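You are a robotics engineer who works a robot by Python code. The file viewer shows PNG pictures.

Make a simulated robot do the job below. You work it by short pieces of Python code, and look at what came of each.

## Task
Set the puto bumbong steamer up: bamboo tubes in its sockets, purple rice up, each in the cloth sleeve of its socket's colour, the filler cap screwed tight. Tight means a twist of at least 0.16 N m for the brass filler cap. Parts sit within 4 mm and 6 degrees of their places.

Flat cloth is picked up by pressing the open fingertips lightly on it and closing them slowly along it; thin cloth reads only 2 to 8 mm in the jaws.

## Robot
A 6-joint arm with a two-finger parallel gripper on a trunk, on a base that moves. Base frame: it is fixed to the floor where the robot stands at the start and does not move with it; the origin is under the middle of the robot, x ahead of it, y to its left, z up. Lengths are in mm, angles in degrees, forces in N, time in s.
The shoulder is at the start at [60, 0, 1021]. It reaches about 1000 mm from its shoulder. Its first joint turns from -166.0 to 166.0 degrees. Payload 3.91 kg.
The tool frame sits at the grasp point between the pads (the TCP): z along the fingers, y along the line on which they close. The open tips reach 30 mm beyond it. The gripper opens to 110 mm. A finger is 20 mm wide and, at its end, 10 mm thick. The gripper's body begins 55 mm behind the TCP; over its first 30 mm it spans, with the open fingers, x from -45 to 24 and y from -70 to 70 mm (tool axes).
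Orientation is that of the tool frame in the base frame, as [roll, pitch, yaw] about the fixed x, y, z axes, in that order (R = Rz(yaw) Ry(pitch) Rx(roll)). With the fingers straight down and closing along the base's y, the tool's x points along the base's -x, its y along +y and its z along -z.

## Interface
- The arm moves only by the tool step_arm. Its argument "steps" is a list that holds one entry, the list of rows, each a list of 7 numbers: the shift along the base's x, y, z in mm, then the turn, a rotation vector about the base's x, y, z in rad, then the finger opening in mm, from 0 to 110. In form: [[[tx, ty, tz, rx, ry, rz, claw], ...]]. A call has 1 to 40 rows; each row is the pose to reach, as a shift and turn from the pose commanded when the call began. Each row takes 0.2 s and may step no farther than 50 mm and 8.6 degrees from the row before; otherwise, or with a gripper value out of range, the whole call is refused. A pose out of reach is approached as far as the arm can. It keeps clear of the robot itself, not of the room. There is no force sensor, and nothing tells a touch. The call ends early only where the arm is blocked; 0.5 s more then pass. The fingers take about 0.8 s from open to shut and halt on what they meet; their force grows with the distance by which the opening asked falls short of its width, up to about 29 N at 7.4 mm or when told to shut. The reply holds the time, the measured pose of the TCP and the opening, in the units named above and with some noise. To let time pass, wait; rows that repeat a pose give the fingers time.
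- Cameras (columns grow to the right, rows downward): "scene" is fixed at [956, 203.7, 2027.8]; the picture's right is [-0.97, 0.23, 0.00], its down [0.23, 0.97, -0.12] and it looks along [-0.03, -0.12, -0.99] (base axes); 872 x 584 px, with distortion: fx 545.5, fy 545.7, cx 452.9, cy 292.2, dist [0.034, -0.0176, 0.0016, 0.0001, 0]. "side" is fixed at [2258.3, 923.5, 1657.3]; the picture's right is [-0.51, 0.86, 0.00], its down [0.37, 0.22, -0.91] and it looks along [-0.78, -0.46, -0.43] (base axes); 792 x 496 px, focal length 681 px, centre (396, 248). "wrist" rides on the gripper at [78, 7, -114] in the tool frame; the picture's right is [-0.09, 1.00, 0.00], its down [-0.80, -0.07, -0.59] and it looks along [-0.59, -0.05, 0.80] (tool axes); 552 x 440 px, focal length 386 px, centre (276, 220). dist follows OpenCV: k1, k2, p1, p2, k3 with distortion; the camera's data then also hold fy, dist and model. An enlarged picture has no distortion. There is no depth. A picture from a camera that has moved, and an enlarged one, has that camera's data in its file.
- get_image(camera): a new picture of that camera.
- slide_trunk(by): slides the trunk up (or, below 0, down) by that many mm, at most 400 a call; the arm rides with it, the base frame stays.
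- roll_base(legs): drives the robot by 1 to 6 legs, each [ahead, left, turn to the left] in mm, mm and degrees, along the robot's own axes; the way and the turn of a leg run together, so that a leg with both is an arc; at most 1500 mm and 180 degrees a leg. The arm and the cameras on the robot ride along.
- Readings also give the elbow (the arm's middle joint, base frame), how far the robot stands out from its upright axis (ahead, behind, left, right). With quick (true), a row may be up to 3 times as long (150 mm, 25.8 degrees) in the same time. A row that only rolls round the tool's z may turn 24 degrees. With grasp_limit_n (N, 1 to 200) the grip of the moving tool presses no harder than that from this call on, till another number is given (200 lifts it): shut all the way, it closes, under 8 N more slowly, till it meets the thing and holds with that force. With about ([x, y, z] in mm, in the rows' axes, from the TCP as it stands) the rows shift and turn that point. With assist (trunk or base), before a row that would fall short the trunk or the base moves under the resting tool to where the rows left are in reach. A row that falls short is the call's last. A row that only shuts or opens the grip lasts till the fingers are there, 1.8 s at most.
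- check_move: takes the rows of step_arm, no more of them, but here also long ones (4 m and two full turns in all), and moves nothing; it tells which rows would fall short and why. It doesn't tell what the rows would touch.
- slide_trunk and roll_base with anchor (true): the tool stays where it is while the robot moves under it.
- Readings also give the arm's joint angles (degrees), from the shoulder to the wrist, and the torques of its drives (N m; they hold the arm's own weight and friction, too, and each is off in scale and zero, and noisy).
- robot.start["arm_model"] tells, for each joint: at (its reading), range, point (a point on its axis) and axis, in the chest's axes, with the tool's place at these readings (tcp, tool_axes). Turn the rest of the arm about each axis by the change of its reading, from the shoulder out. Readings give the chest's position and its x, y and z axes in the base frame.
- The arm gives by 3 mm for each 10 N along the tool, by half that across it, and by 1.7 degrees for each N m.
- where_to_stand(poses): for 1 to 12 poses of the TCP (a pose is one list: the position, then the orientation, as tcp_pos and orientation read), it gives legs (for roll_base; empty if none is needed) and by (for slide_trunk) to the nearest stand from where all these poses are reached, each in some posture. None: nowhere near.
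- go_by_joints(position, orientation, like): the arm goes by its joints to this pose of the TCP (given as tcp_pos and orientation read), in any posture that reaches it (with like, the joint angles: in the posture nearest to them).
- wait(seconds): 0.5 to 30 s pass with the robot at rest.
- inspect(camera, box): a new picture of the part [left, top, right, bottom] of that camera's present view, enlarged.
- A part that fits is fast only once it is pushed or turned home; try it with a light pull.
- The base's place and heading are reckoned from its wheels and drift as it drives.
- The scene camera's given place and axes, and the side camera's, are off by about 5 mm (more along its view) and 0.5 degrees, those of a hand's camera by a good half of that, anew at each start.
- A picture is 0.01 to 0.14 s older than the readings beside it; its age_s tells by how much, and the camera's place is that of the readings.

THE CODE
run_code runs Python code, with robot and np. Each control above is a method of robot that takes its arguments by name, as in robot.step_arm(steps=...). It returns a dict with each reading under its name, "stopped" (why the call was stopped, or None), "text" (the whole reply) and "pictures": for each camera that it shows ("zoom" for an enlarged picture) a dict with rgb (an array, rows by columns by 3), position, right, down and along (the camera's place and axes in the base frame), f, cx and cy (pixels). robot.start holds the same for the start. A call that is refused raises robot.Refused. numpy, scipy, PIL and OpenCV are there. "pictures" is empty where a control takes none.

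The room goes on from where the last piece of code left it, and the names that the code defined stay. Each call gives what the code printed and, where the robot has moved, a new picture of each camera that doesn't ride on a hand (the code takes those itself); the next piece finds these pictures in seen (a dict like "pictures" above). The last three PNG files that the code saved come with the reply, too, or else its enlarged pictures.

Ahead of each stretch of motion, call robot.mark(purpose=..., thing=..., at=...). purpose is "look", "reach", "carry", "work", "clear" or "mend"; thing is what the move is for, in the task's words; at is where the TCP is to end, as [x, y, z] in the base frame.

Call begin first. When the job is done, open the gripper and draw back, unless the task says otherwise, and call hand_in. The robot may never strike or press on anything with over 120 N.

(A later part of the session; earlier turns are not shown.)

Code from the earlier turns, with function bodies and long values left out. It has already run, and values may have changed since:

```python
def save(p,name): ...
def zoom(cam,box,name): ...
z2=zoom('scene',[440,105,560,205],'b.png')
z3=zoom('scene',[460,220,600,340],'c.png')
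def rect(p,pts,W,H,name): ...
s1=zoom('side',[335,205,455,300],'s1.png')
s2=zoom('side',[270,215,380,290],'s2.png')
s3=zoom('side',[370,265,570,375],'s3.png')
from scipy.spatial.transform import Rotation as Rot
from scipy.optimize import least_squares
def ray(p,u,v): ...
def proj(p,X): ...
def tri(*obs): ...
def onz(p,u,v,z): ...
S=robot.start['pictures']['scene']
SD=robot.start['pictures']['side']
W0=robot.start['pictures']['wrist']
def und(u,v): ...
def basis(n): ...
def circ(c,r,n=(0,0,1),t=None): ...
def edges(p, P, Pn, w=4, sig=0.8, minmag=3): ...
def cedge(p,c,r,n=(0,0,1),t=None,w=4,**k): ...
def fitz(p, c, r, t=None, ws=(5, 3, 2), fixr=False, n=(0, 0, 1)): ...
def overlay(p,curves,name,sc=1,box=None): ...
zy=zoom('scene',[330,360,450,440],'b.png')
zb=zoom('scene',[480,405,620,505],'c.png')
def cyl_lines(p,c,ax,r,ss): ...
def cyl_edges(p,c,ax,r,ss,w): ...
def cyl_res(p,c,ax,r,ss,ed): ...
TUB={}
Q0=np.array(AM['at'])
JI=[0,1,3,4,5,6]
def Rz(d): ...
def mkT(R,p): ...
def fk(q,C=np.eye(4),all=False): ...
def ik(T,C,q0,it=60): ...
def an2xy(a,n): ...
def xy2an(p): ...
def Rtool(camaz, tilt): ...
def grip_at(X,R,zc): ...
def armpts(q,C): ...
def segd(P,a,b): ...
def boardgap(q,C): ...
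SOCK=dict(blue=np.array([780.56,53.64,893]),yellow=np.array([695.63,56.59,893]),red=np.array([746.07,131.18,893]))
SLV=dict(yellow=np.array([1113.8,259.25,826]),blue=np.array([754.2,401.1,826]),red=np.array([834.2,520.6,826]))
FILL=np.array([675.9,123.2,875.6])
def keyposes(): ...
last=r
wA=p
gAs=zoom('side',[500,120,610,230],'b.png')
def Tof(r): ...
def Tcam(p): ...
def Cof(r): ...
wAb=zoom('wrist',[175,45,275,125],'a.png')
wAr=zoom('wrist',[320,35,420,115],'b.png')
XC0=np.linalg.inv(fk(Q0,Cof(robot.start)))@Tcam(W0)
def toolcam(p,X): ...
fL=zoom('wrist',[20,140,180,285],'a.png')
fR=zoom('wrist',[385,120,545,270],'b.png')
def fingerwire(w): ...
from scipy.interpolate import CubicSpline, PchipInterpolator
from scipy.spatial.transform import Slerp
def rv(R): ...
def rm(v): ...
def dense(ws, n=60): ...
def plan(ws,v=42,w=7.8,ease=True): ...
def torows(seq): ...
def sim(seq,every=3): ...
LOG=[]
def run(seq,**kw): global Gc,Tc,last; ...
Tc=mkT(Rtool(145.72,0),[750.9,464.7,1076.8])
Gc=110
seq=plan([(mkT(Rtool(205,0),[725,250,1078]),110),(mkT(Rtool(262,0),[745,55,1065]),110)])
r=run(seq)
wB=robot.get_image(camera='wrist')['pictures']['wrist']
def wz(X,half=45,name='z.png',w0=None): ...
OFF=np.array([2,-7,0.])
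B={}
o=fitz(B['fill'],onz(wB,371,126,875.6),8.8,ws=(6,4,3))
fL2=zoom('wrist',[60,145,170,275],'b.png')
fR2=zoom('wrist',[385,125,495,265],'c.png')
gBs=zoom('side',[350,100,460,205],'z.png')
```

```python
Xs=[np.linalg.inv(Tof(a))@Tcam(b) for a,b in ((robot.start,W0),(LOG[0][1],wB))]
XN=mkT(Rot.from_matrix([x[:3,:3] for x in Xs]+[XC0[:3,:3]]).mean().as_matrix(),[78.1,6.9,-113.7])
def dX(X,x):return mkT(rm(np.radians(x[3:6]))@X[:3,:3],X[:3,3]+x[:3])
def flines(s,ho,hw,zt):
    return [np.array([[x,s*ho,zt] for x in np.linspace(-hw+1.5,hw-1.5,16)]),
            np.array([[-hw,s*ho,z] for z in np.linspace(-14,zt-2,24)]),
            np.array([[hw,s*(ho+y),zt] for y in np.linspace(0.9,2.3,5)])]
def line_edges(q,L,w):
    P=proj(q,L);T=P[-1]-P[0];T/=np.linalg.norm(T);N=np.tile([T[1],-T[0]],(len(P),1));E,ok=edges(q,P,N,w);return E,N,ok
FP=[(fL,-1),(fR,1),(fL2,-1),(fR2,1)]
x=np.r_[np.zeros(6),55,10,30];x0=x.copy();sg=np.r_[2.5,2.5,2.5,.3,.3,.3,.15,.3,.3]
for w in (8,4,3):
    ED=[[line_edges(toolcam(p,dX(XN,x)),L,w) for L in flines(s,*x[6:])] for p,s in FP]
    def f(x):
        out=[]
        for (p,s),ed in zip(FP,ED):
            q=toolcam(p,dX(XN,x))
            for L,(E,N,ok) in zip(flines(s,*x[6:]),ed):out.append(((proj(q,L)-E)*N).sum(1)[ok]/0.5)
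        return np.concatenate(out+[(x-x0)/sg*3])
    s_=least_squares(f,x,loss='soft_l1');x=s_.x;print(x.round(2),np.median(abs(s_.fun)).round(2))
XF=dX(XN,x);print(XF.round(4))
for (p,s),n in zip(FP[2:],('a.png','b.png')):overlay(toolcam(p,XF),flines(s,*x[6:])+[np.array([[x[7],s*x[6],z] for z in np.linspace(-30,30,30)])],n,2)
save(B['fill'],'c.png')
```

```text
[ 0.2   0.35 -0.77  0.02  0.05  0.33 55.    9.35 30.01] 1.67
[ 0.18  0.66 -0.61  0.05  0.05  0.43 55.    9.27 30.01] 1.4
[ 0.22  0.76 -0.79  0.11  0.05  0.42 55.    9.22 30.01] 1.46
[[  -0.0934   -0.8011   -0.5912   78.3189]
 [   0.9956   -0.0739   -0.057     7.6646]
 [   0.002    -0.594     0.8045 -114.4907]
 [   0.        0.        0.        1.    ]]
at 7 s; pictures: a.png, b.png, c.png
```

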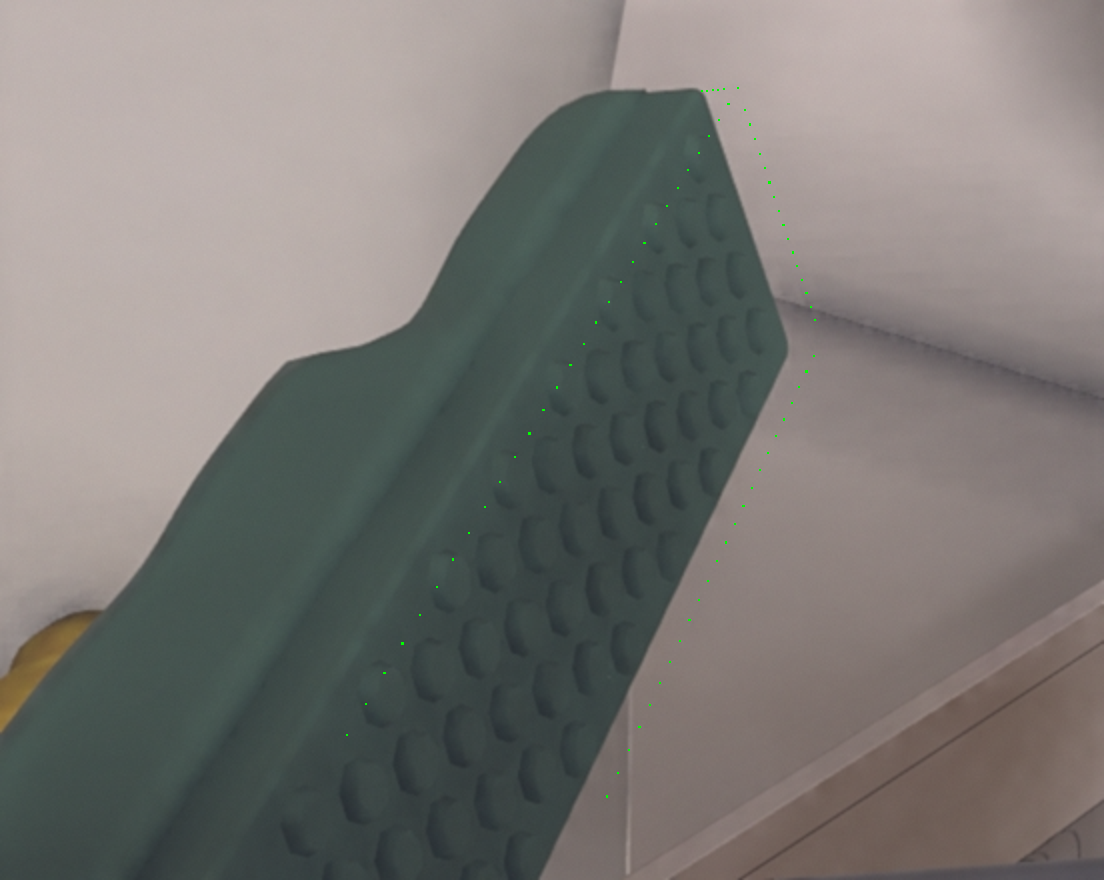

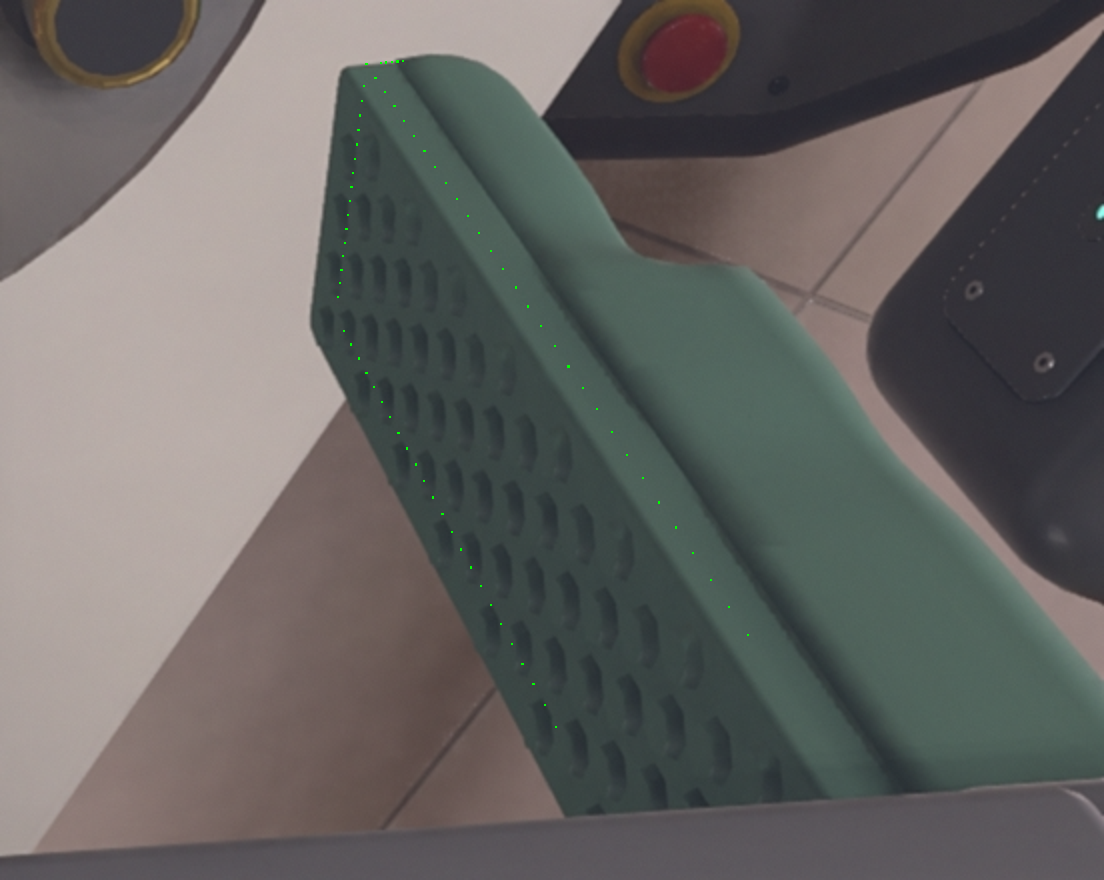

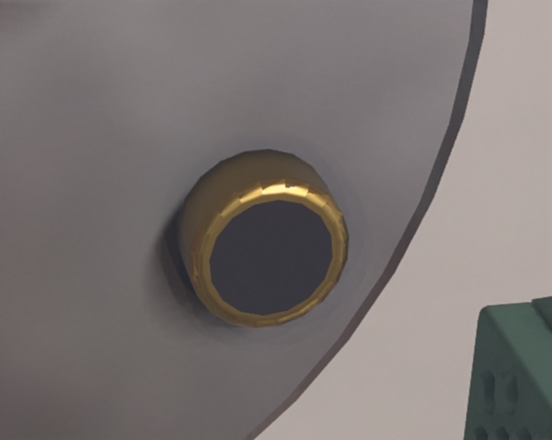

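```python
x=np.r_[0,2.2,0,0,0,0,55,10,30.]
for w in (14,7,4,3):
    ED=[[line_edges(toolcam(p,dX(XN,x)),L,w) for L in flines(s,*x[6:])] for p,s in FP]
    s_=least_squares(f,x,loss='soft_l1');x=s_.x;print(x.round(2),np.median(abs(s_.fun)).round(2))
XF=dX(XN,x);print(XF.round(4));xf=x.copy();print(np.sqrt(np.diag(np.linalg.inv(s_.jac.T@s_.jac))).round(2))
for (p,s),n in zip(FP[2:],('a.png','b.png')):overlay(toolcam(p,XF),flines(s,*x[6:])+[np.array([[x[7],s*x[6],z] for z in np.linspace(-30,30,30)])],n,2)
```

```text
[ 0.52  1.46 -0.02 -0.19 -0.08  0.14 55.    9.56 30.  ] 0.2
[ 0.51  1.47 -0.03 -0.18 -0.08  0.14 55.    9.56 30.  ] 0.2
[ 0.49  1.48 -0.04 -0.18 -0.07  0.15 55.    9.56 30.  ] 0.2
[ 0.49  1.48 -0.04 -0.18 -0.07  0.15 55.    9.56 30.  ] 0.2
[[  -0.0886   -0.8002   -0.5931   78.5855]
 [   0.9961   -0.0731   -0.0502    8.3846]
 [  -0.0032   -0.5952    0.8036 -113.7402]
 [   0.        0.        0.        1.    ]]
[0.13 0.1  0.18 0.03 0.05 0.02 0.05 0.02 0.1 ]
at 7 s; pictures: a.png, b.png
```

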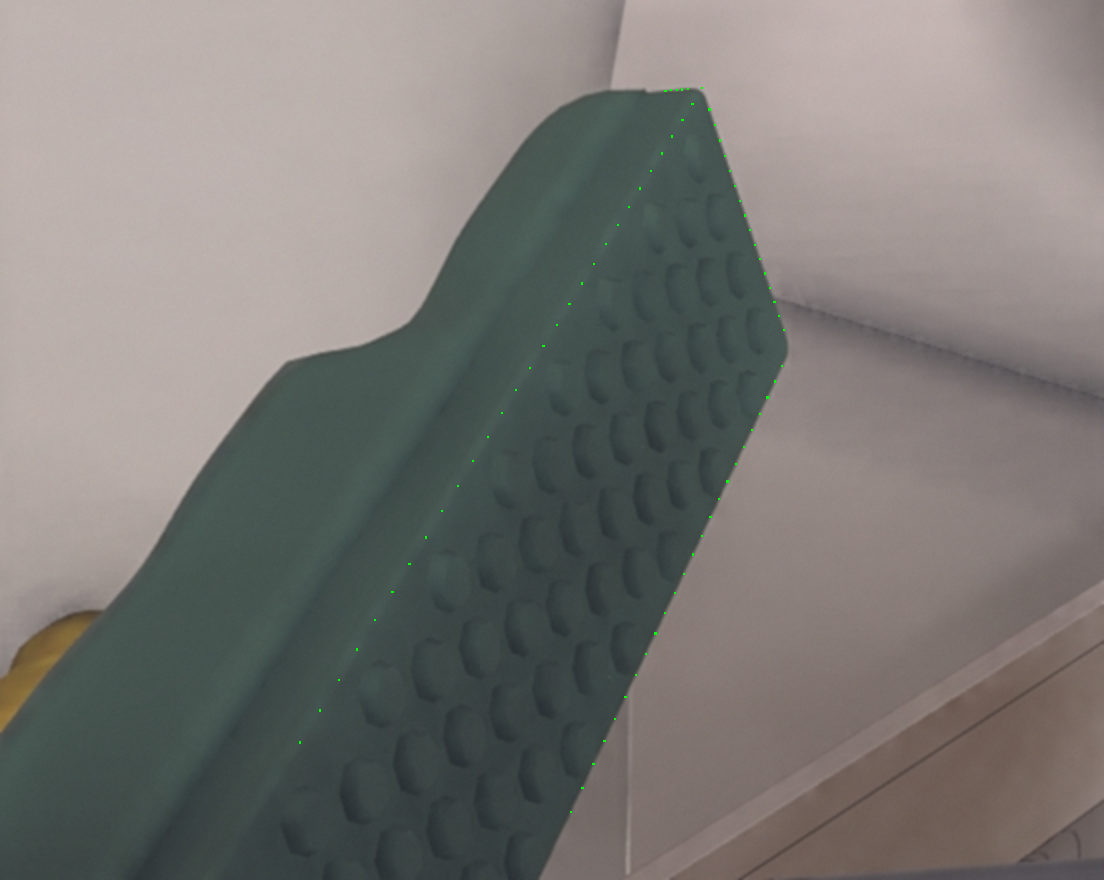

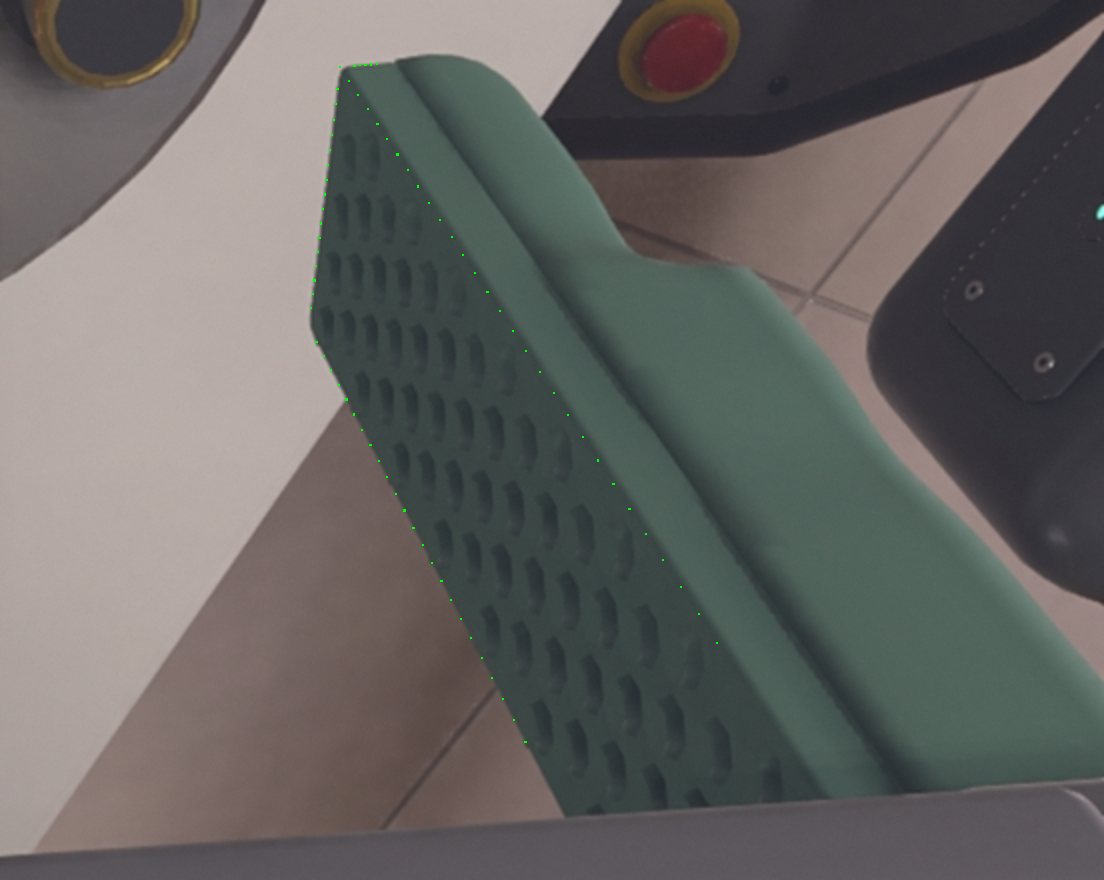

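```python
def setcam(p,T):
    q=dict(p);q['position']=T[:3,3];q['right']=T[:3,0];q['down']=T[:3,1];q['along']=T[:3,2];return q
def toolpose(p):return Tcam(p)@np.linalg.inv(XN)
def fix(p):return setcam(p,toolpose(p)@XF)
def nrm(p,E):return np.c_[(E[:,0]-p['cx'])/p['f'],(E[:,1]-p['cy'])/p['f'],np.ones(len(E))]
def res_circ(T,D,c,r,n=np.array([0,0,1.])):
    d=D@T[:3,:3].T;o=T[:3,3];s=((c-o)@n)/(d@n);P=o+d*s[:,None]-c;rr=np.linalg.norm(P,axis=1);u=P/rr[:,None]
    tg=np.cross(n,u);dn=d/np.linalg.norm(d,axis=1)[:,None];m=np.cross(tg,dn);m/=np.linalg.norm(m,axis=1)[:,None]
    return (rr-r)*abs((u*m).sum(1))   # mm across the ray
def res_cyl(T,D,c,ax,r):
    d=D@T[:3,:3].T;m=np.cross(d,ax);m/=np.linalg.norm(m,axis=1)[:,None];return abs(m@(c-T[:3,3]))-r
OBS=[]  # (view, kind, object, radius name, normalized rays, sigma mm)
VIEW={}
def addc(view,p,obj,rn,c,r,t=None,ws=(6,4,3),sig=0.1,fixr=False,n=(0,0,1),show=None):
    o=fitz(p,c,r,t,ws,fixr,n);tt,E,N=cedge(p,o[0],o[1],n,t,2.5)
    d=((proj(p,circ(o[0],o[1],n,tt))-E)*N).sum(1);k=abs(d)<max(0.6,3*np.median(abs(d)))
    OBS.append((view,'c',obj,rn,nrm(p,E[k]),sig));print(view,obj,rn,o,k.sum());return o
for n in SOCK:
    addc('scene',z3,'so_'+n,'si',SOCK[n],15.08);addc('scene',z3,'so_'+n,'so',SOCK[n],18.92,ws=(3,2))
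    c=SOCK[n]+[3.5,-3.3,0];addc('B',B[n],'so_'+n,'si',c,15.15,sig=.05);addc('B',B[n],'so_'+n,'so',c,19.05,sig=.05)
VIEW['B']=wB;VIEW['A']=wA
for n,p in (('yellow',zy),('blue',zb),('red',zb)):addc('scene',p,'sl_'+n,'li',SLV[n],15.26)
addc('A',wAb,'sl_blue','li',[756.21,392.93,826],15.36,sig=.05);addc('A',wAr,'sl_red','li',[836.82,513.21,826],15.35,sig=.05)
cur=[]
for n,uv in (('yellow',(109,291)),('blue',(574,98)),('red',(711,197))):
    o=addc('side',s3,'sl_'+n,'li',onz(s3,*uv,826),15.26,ws=(3,2),sig=.2);cur.append(circ(o[0],o[1]))
overlay(s3,cur,'a.png',1)
o=addc('side',s1,'so_blue','si',onz(s1,394,153,893),15.08,ws=(3,2),sig=.2)
overlay(s1,[circ(o[0],o[1]),circ(o[0],18.95),circ(o[0]-[0,0,27],18.95)],'b.png',3,(130,120,450,400))
overlay(gBs,[(toolpose(wB)[:3,:3]@L.T).T+toolpose(wB)[:3,3] for L in fingerwire(110)],'c.png',2,(200,150,600,470))
```

```text
scene so_blue si (array([780.55,  53.64, 893.  ]), np.float64(15.09), 0.07, 72) 72
scene so_blue so (array([780.57,  53.64, 893.  ]), np.float64(18.92), 0.07, 70) 66
B so_blue si (array([784.2 ,  50.13, 893.  ]), np.float64(15.17), 0.2, 72) 72
B so_blue so (array([784.2 ,  50.13, 893.  ]), np.float64(19.07), 0.21, 72) 70
scene so_yellow si (array([695.62,  56.59, 893.  ]), np.float64(15.07), 0.06, 72) 72
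scene so_yellow so (array([695.64,  56.59, 893.  ]), np.float64(18.94), 0.07, 69) 66
B so_yellow si (array([698.84,  53.19, 893.  ]), np.float64(15.15), 0.22, 72) 72
B so_yellow so (array([698.85,  53.19, 893.  ]), np.float64(19.04), 0.24, 71) 70
scene so_red si (array([746.07, 131.18, 893.  ]), np.float64(15.08), 0.07, 72) 72
scene so_red so (array([746.08, 131.17, 893.  ]), np.float64(18.91), 0.09, 71) 67
B so_red si (array([749.57, 128.16, 893.  ]), np.float64(15.15), 0.21, 72) 72
B so_red so (array([749.56, 128.16, 893.  ]), np.float64(19.05), 0.17, 71) 68
scene sl_yellow li (array([1113.82,  259.26,  826.  ]), np.float64(15.26), 0.08, 72) 72
scene sl_blue li (array([754.22, 401.12, 826.  ]), np.float64(15.27), 0.05, 72) 72
scene sl_red li (array([834.17, 520.62, 826.  ]), np.float64(15.25), 0.05, 72) 72
A sl_blue li (array([756.21, 392.93, 826.  ]), np.float64(15.36), 0.13, 72) 72
A sl_red li (array([836.82, 513.21, 826.  ]), np.float64(15.35), 0.13, 72) 72
side sl_yellow li (array([1115.13,  256.05,  826.  ]), np.float64(15.16), 0.05, 72) 72
side sl_blue li (array([756.92, 398.94, 826.  ]), np.float64(15.11), 0.05, 65) 63
side sl_red li (array([836.63, 518.51, 826.  ]), np.float64(15.13), 0.05, 53) 51
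side so_blue si (array([782.52,  51.54, 893.  ]), np.float64(14.88), 0.07, 72) 72
at 7 s; pictures: a.png, b.png, c.png
```

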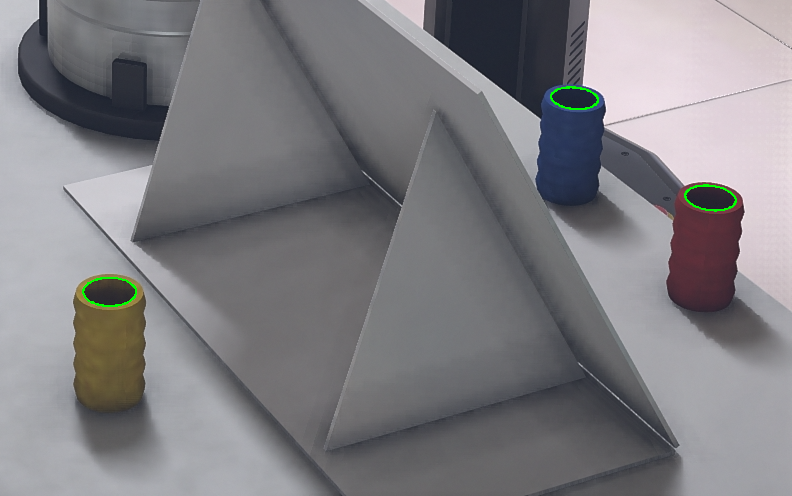

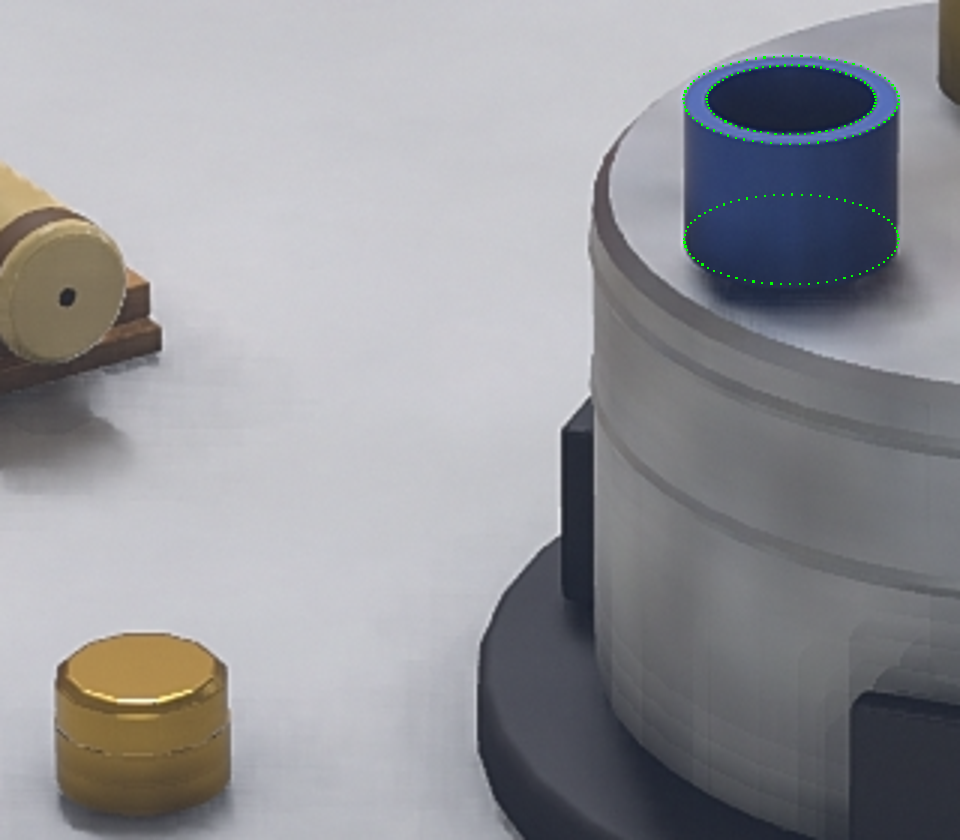

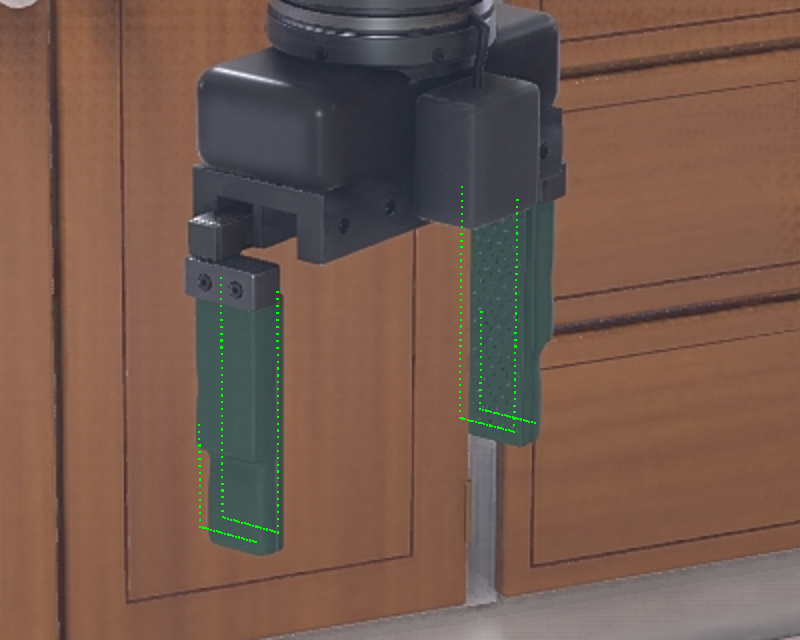

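```python
def tf(T,L):return np.asarray(L,float)@T[:3,:3].T+T[:3,3]
def addpad(view,p,tv,lines,shift,name=None):
    # pad edges of the tool at wrist view tv, seen from a fixed camera
    Tt=toolpose(VIEW[tv]);sh=np.array(shift,float)
    for w in (3,2):
        rows=[]
        for L in lines:
            P=proj(p,tf(Tt,L))+sh;T=P[-1]-P[0];T/=np.linalg.norm(T);N=np.tile([T[1],-T[0]],(len(P),1));E,ok=edges(p,P,N,w,minmag=2);rows.append((L,P,E,N,ok))
        A=np.concatenate([N[ok] for L,P,E,N,ok in rows]);b=np.concatenate([((E-P)*N).sum(1)[ok] for L,P,E,N,ok in rows]);sh=sh+np.linalg.lstsq(A,b,rcond=None)[0]
    for L,P,E,N,ok in rows:OBS.append((view,'p',tv,(L[0],L[-1]),nrm(p,E[ok]),0.3))
    print(view,tv,sh,np.std(b),len(b))
ln=lambda a,b,n=12:np.linspace(a,b,n)
addpad('side',gBs,'B',[ln([9.6,55,-15],[9.6,55,26]),ln([7,55,30],[-7,55,30])],[4.5,7.5])
overlay(gAs,[tf(toolpose(wA),L) for L in fingerwire(110)],'c.png',2,(230,150,550,470))
# tubes seen by the scene camera, and their end marks by the side camera
for n in TUB:
    c,ang,r=TUB[n];ax=np.array([np.cos(ang),np.sin(ang),0])
    for E,N,ok in cyl_edges(z2,c,ax,r,np.linspace(8,130,40),2):OBS.append(('scene','y',n,'tr',nrm(z2,E[ok]),0.2))
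def blob(p,uv,rad):
    im=np.asarray(p['rgb']).astype(float).sum(2);u,v=uv;y,x=np.mgrid[v-rad:v+rad+1,u-rad:u+rad+1];P=im[y,x];w=np.clip((np.median(P)*0.5+P.min()*0.5)-P,0,None)
    return np.array([[(w*x).sum()/w.sum()+.5,(w*y).sum()/w.sum()+.5]])
for n,a,b in (('t1',(225,430),(308,277)),('t3',(528,492),(550,211))):
    OBS.append(('scene','e',n,None,nrm(z2,blob(z2,a,7)),0.05));OBS.append(('side','e',n,None,nrm(s2,blob(s2,b,7)),0.05))
PAR={};PRI={}
def par(k,v,s):PAR[k]=np.atleast_1d(np.array(v,float));PRI[k]=(PAR[k].copy(),np.broadcast_to(np.array(s,float),PAR[k].shape))
par('scene',np.zeros(6),[9,9,9,.6,.6,.8]);par('side',np.zeros(6),[9,9,7,.6,.6,.8]);par('X',np.zeros(6),[.4,.3,.5,.1,.1,.1])
for n in SOCK:par('so_'+n,SOCK[n][:2],50);par('sl_'+n,SLV[n][:2],50)
par('zso',893,30);par('zsl',826,30);par('ztu',783.5,30);par('ang',244.5,3)
for k,v in dict(si=15.1,so=18.95,li=15.25,tr=14.6).items():par(k,v,1)
for n in TUB:par(n,TUB[n][0][:2],30)
def camT(view,P):
    if view in('scene','side'):return dX(Tcam(S if view=='scene' else SD),P[view])
    return toolT(view,P)@dX(XF,P['X'])
def toolT(view,P):return dX(toolpose(VIEW[view]),P['v'+view])
def objc(o,P):return np.r_[P[o],P['z'+o[:2]]] if o[:2] in('so','sl') else (np.r_[P[o],P['ztu']] if o[0]=='t' and len(P[o])==2 else P[o])
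def tubeax(P):a=np.radians(P['ang'][0]);return np.array([np.cos(a),np.sin(a),0])
def allres(P,per=False):
    Ts={v:camT(v,P) for v in set(o[0] for o in OBS)};out=[]
    for view,k,o,rn,D,sig in OBS:
        T=Ts[view]
        if k=='c':e=res_circ(T,D,objc(o,P),P[rn][0])
        elif k=='y':e=res_cyl(T,D,objc(o,P),tubeax(P),P[rn][0])
        elif k=='e':
            d=T[:3,:3]@D[0];e=np.cross(d/np.linalg.norm(d),objc(o,P)-T[:3,3])
        elif k=='p':
            a,b=tf(toolT(o,P),rn);d=D@T[:3,:3].T;m=np.cross(d,b-a);m/=np.linalg.norm(m,axis=1)[:,None];e=m@(a-T[:3,3])
        out.append(e if per else e/sig/np.sqrt(max(1,len(e)/10)))
    return out
def solve(show=True):
    for v in VIEW:
        if 'v'+v not in PAR:par('v'+v,np.zeros(6),[.3,.3,.3,.05,.05,.05])
    keys=list(PAR);ix=np.cumsum([0]+[len(PAR[k]) for k in keys]);un=lambda x:{k:x[ix[i]:ix[i+1]] for i,k in enumerate(keys)}
    m=np.concatenate([PRI[k][0] for k in keys]);sg=np.concatenate([PRI[k][1] for k in keys])
    s=least_squares(lambda x:np.concatenate(allres(un(x))+[(x-m)/sg]),np.concatenate([PAR[k] for k in keys]),loss='soft_l1',f_scale=2,x_scale='jac')
    PAR.update({k:v.copy() for k,v in un(s.x).items()});sd=un(np.sqrt(np.diag(np.linalg.inv(s.jac.T@s.jac))))
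    if show:
        for k in keys:print(k,PAR[k].round(2),'+-',sd[k].round(2))
        print([(o[0],o[2],round(float(np.sqrt(np.mean(e**2))),2)) for o,e in zip(OBS,allres(PAR,True)) if len(e) and np.sqrt(np.mean(e**2))>0.2])
solve()
```

```text
side B [4.01490134 8.04697296] 0.13022257606771112 24
scene [-4.89 -9.42  1.29  0.2  -0.28 -0.1 ] +- [2.02 1.18 1.65 0.05 0.1  0.06]
side [-2.38 -5.62 -0.91  0.01  0.14 -0.03] +- [2.82 2.08 1.49 0.04 0.03 0.06]
X [ 0.36 -0.24 -1.36  0.09  0.01 -0.12] +- [0.37 0.29 0.32 0.06 0.06 0.06]
so_blue [781.71  49.08] +- [0.37 0.4 ]
sl_blue [756.29 395.59] +- [0.36 0.43]
so_yellow [697.27  52.21] +- [0.44 0.39]
sl_yellow [1114.67  253.6 ] +- [0.59 0.47]
so_red [747.52 126.34] +- [0.36 0.32]
sl_red [836.15 514.78] +- [0.42 0.6 ]
zso [897.53] +- [0.49]
zsl [830.87] +- [0.6]
ztu [789.23] +- [0.68]
ang [244.4] +- [0.07]
si [15.] +- [0.03]
so [18.85] +- [0.04]
li [15.22] +- [0.03]
tr [14.53] +- [0.04]
t1 [ 834.67 -200.46] +- [0.57 0.8 ]
t2 [ 779.56 -172.68] +- [12.98 27.07]
t3 [ 723.38 -147.16] +- [0.6 0.7]
vB [-0.07  0.17  0.02 -0.02  0.01 -0.02] +- [0.29 0.31 0.26 0.05 0.05 0.04]
vA [ 0.08 -0.15 -0.02 -0.03 -0.    0.05] +- [0.29 0.31 0.26 0.05 0.05 0.04]
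[]
at 7 s; pictures: c.png
```

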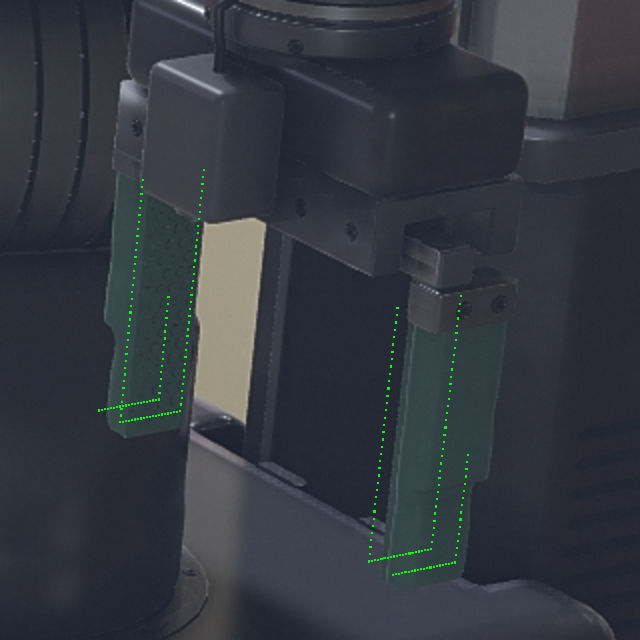

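```python
def cs(p):return setcam(p,camT('scene',PAR))
def cd(p):return setcam(p,camT('side',PAR))
def fix(p):return setcam(p,toolpose(p)@dX(XF,PAR['X']))
zc=zoom('scene',[448,219,508,259],'a.png');sc_=zoom('side',[333,260,373,285],'b.png');sf=zoom('side',[420,216,460,241],'c.png')
for p in (zc,sc_,sf):print(p['f'],p['rgb'].shape)
```

```text
7933.5 (583, 872, 3)
10902.0 (496, 792, 3)
10902.0 (496, 792, 3)
at 7 s; pictures: a.png, b.png, c.png
```

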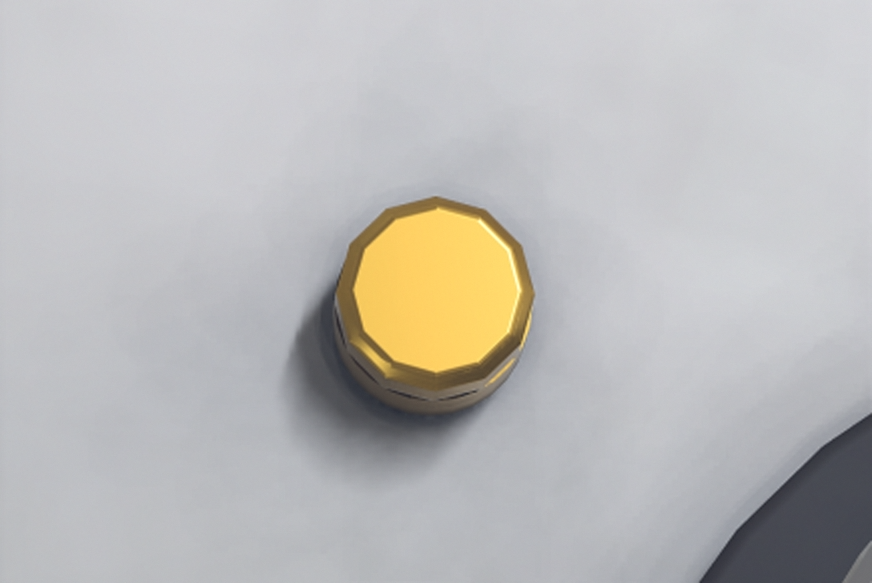

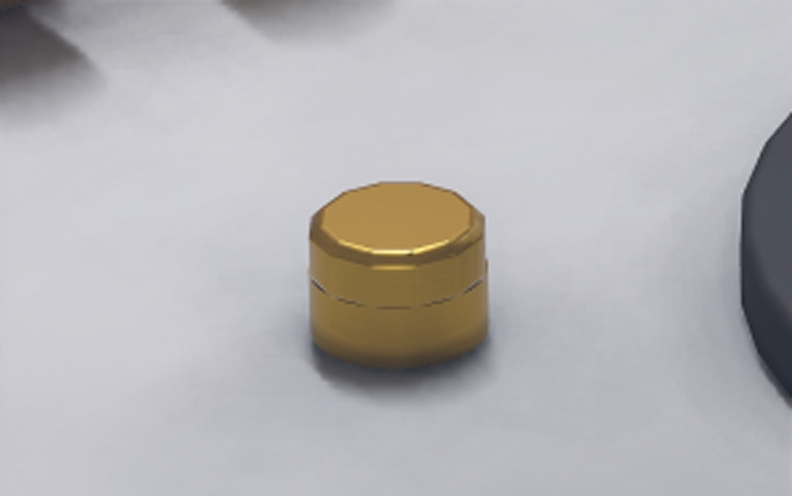

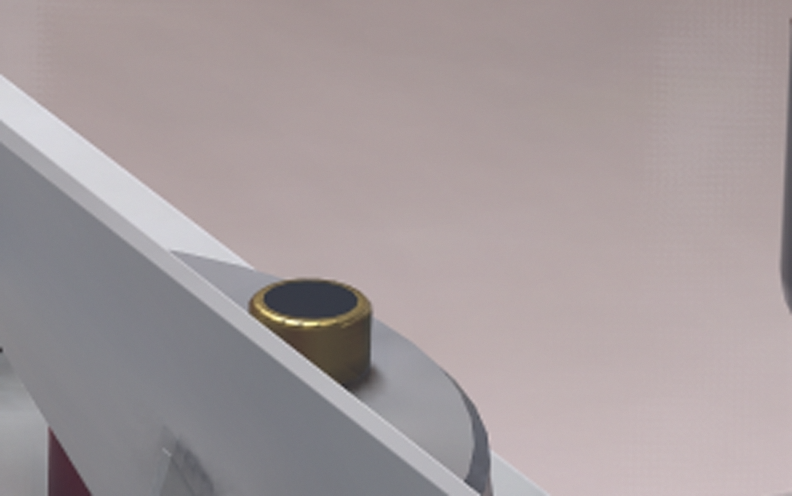

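```python
CAP,e=tri((cs(zc),437,291),(cd(sc_),397,217));print(CAP,e)
V=[onz(cs(zc),*uv,CAP[2]-2.5) for uv in [(436,197),(535,294),(485,210),(521,245),(387,210),(349,245)]]
print([(round(float(np.degrees(np.arctan2(*(v-CAP)[1::-1]))%30),1),round(float(np.linalg.norm((v-CAP)[:2])),1)) for v in V])
FILL,e=tri((cd(sf),311,300),(fix(B['fill']),270.5,257));print(FILL,e, tri((cs(z3),643,343),(cd(sf),311,300)))
o=fitz(fix(B['fill']),FILL,8.4,ws=(3,2));print(o)
overlay(cd(sc_),[circ(CAP,13.5),circ(CAP-[0,0,12],16),circ(CAP-[0,0,22],16)],'a.png',3,(280,150,520,400))
overlay(cd(sf),[circ(FILL,8.4),circ(FILL-[0,0,1.5],11),circ(FILL-[0,0,12],11)],'b.png',3,(220,240,420,420))
overlay(fix(B['fill']),[circ(FILL,8.4),circ(FILL-[0,0,1.5],11),circ(FILL-[0,0,12],11)],'c.png',3,(150,120,380,350))
```

```text
[836.2 -54.9 783. ] [0.0, 0.0]
[(16.5, 15.8), (16.4, 15.7), (16.8, 15.8), (16.9, 15.8), (16.1, 15.8), (16.8, 16.1)]
[677.9 119.3 881.6] [0.2, 0.2] (array([677.9, 119.5, 881.8]), [0.0, 0.0])
(array([677.99, 119.32, 881.6 ]), np.float64(8.31), 0.23, 72)
at 7 s; pictures: a.png, b.png, c.png
```

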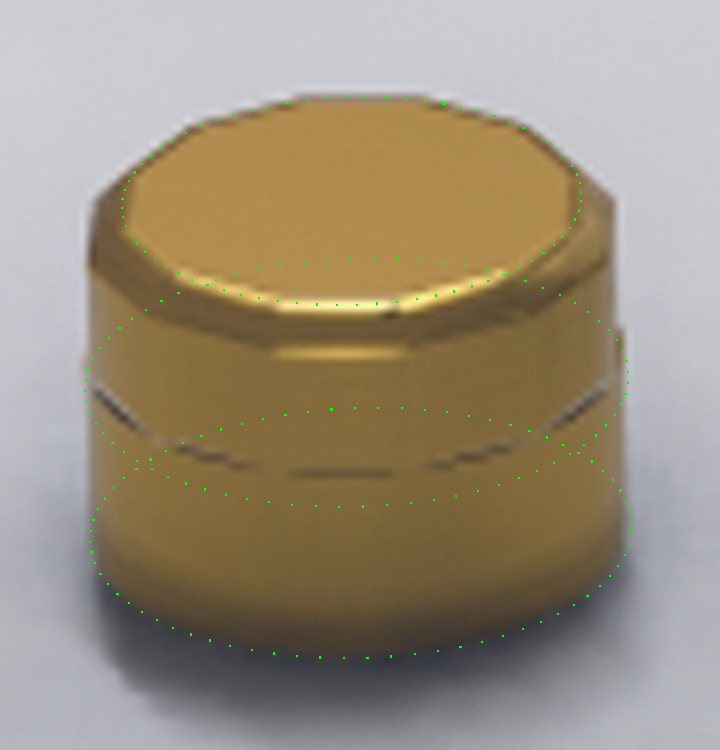

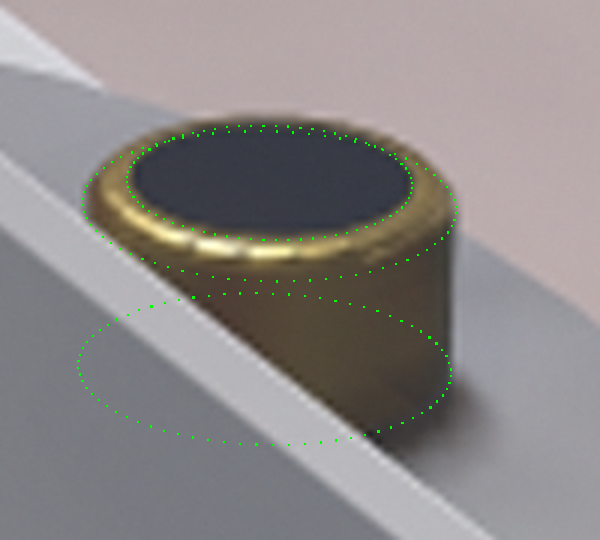

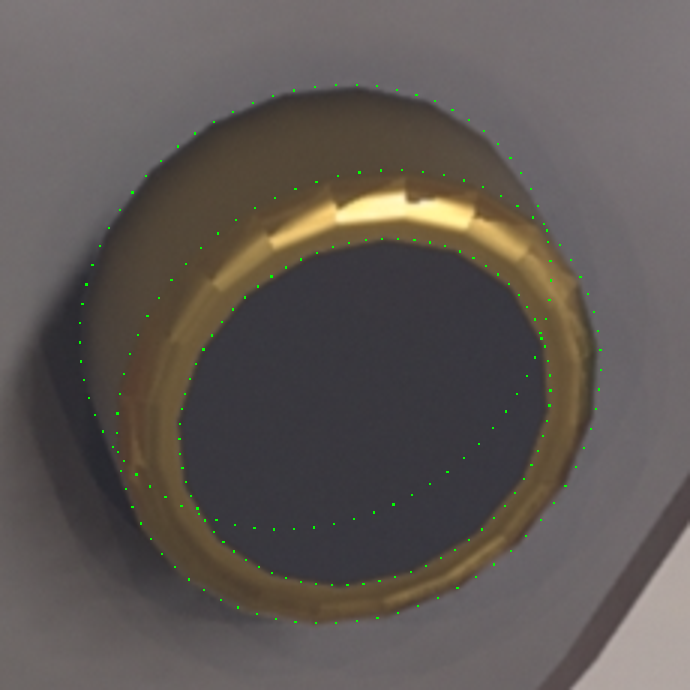

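```python
print('B pose vs cmd',(toolpose(wB)[:3,3]-Tc[:3,3]).round(2),np.degrees(rv(toolpose(wB)[:3,:3]@Tc[:3,:3].T)).round(2))
Rc=Rtool(301.6,0)
seq=plan([(mkT(Rtool(285,0),[815,-30,990]),80),(mkT(Rc,[CAP[0]+1,CAP[1]+1,850]),54)]);sim(seq)
robot.mark(purpose='reach',thing='brass filler cap',at=[836,-55,798])
r=run(seq)
def wlook(name=None):
    p=robot.get_image(camera='wrist')['pictures']['wrist'];save(p,'w.png');T=toolpose(p)
    print('tool',T[:3,3].round(2),'vs cmd',(T[:3,3]-Tc[:3,3]).round(2),np.degrees(rv(T[:3,:3]@Tc[:3,:3].T)).round(2))
    MOUNT.append(np.linalg.inv(Tof(last))@Tcam(p))
    if name:VIEW[name]=p
    return p
MOUNT=Xs+[np.linalg.inv(Tof({'orientation':[-179.9,0,145.7],'tcp_pos':[750.9,464.8,1075.6]}))@Tcam(wA)]
wC=wlook('C');Cc=wz(CAP,55,'a.png',wC)
overlay(fix(Cc),[circ(CAP,13.3),circ(CAP-[0,0,22],16)],'a.png',2)
```

```text
B pose vs cmd [-1.   -0.25 -0.62] [ 0.15 -0.23 -0.11]
0 [ 757.   40. 1058.] 106 [ -16.   22.   88.   -0.   69. -103.] dq 4 e 0.0 [269, 269, 168]
3 [816. -31. 987.] 79 [ -11.   37.   78.   -0.   64. -129.] dq 9 e 0.0 [208, 208, 183]
6 [837. -53. 870.] 57 [ -10.   50.   77.   -0.   52. -144.] dq 4 e 0.0 [144, 144, 197]
7 [837. -54. 850.] 54 [ -10.   52.   77.   -0.   50. -146.] dq 2 e 0.0 [138, 138, 197]
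t 10.0 stopped None tcp [836.8, -55.0, 849.4] err [-0.4 -1.1 -0.6] [0.03 0.14 0.3 ] grip 54.3 
 q [-9.2, 52.0, 0.0, 77.7, 0.0, 50.2, -146.9] tau [0.57, -25.98, 0.31, -5.59, -0.65, 0.09, 0.15] chest [313.0, 273.0, 1020.7] []
tool [836.21 -53.19 849.63] vs cmd [-0.99  0.71 -0.37] [ 0.03 -0.01  0.13]
at 10 s; pictures: scene, side, w.png, a.png
```

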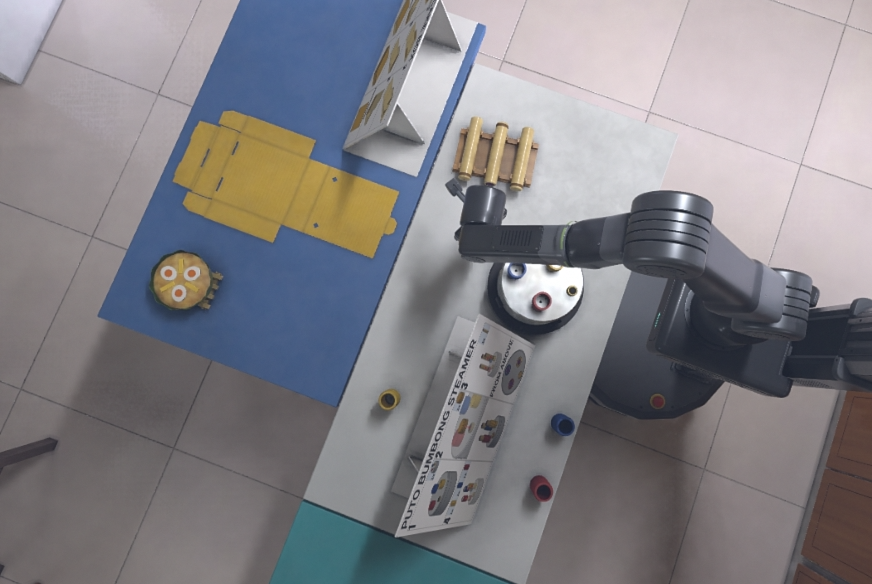

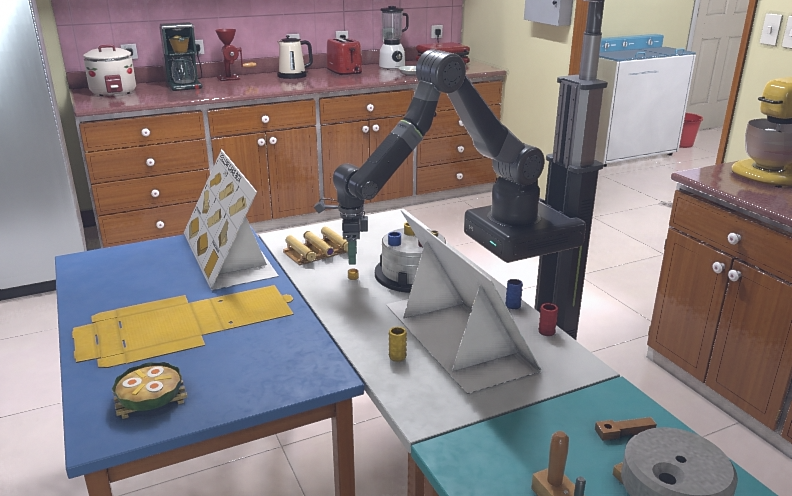

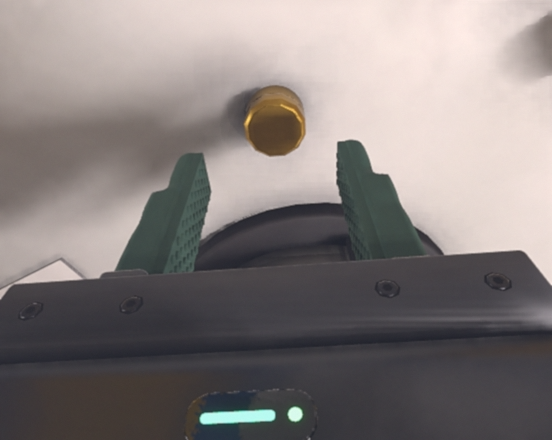

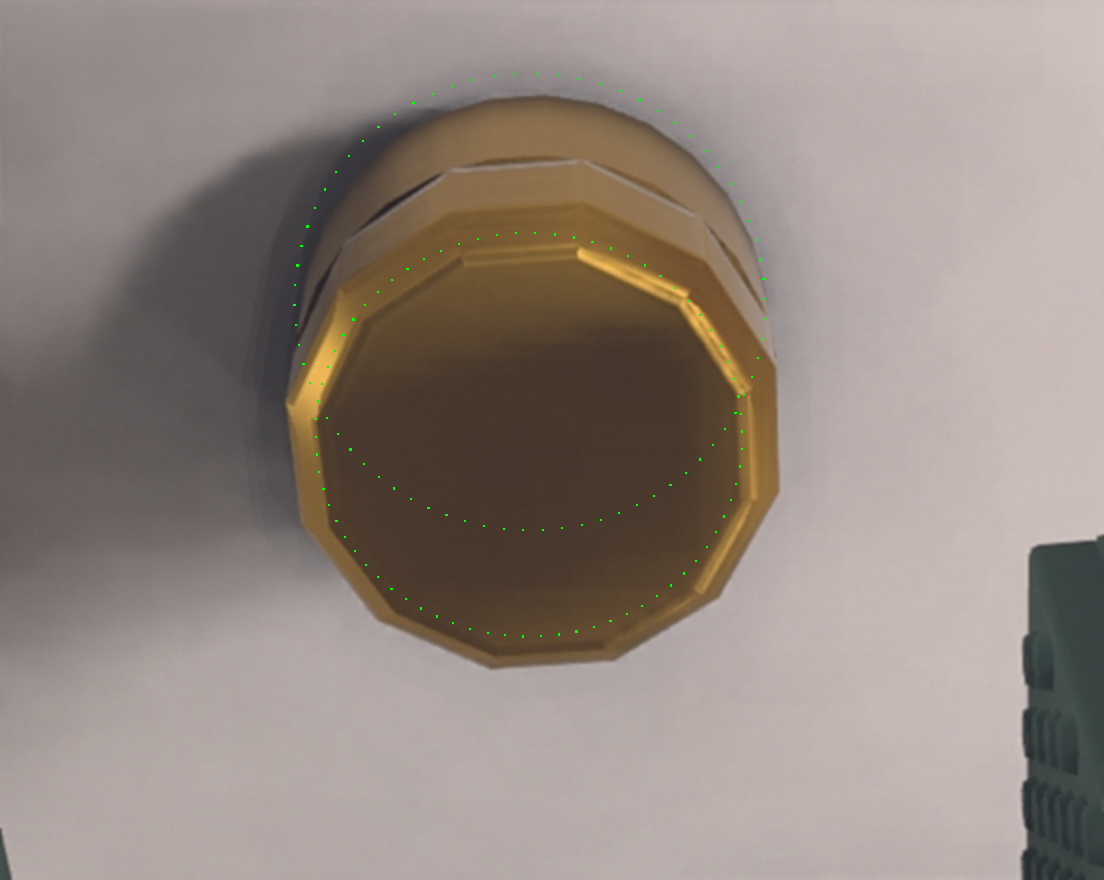

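```python
for i in range(3):
    r=robot.wait(seconds=0.5);last=r;print(r['tcp_pos'],r['orientation'],r['chest position'],r['joint angles'],r['grip_width']);p=wlook()
sCs=zoom('side',[320,225,390,285],'b.png')
overlay(cd(sCs),[tf(toolpose(wC),L) for L in fingerwire(54)],'b.png',2,(250,0,520,480))
```

```text
[836.8, -55.1, 849.3] [179.9, 0.1, -58.1] [313.0, 272.9, 1020.7] [-9.2, 52.1, 0.0, 77.7, 0.0, 50.2, -146.9] 54.3
tool [836.2  -53.25 849.56] vs cmd [-1.    0.65 -0.44] [0.04 0.01 0.11]
[836.8, -55.1, 849.3] [179.9, 0.1, -58.1] [313.0, 272.9, 1020.7] [-9.2, 52.1, 0.0, 77.7, 0.0, 50.2, -146.9] 54.3
tool [836.2  -53.25 849.56] vs cmd [-1.    0.65 -0.44] [0.04 0.01 0.11]
[836.8, -55.1, 849.3] [179.9, 0.1, -58.1] [313.0, 272.9, 1020.7] [-9.2, 52.1, 0.0, 77.7, 0.0, 50.2, -146.9] 54.3
tool [836.2  -53.25 849.56] vs cmd [-1.    0.65 -0.44] [0.04 0.01 0.11]
at 12 s; pictures: scene, side, w.png, b.png
```

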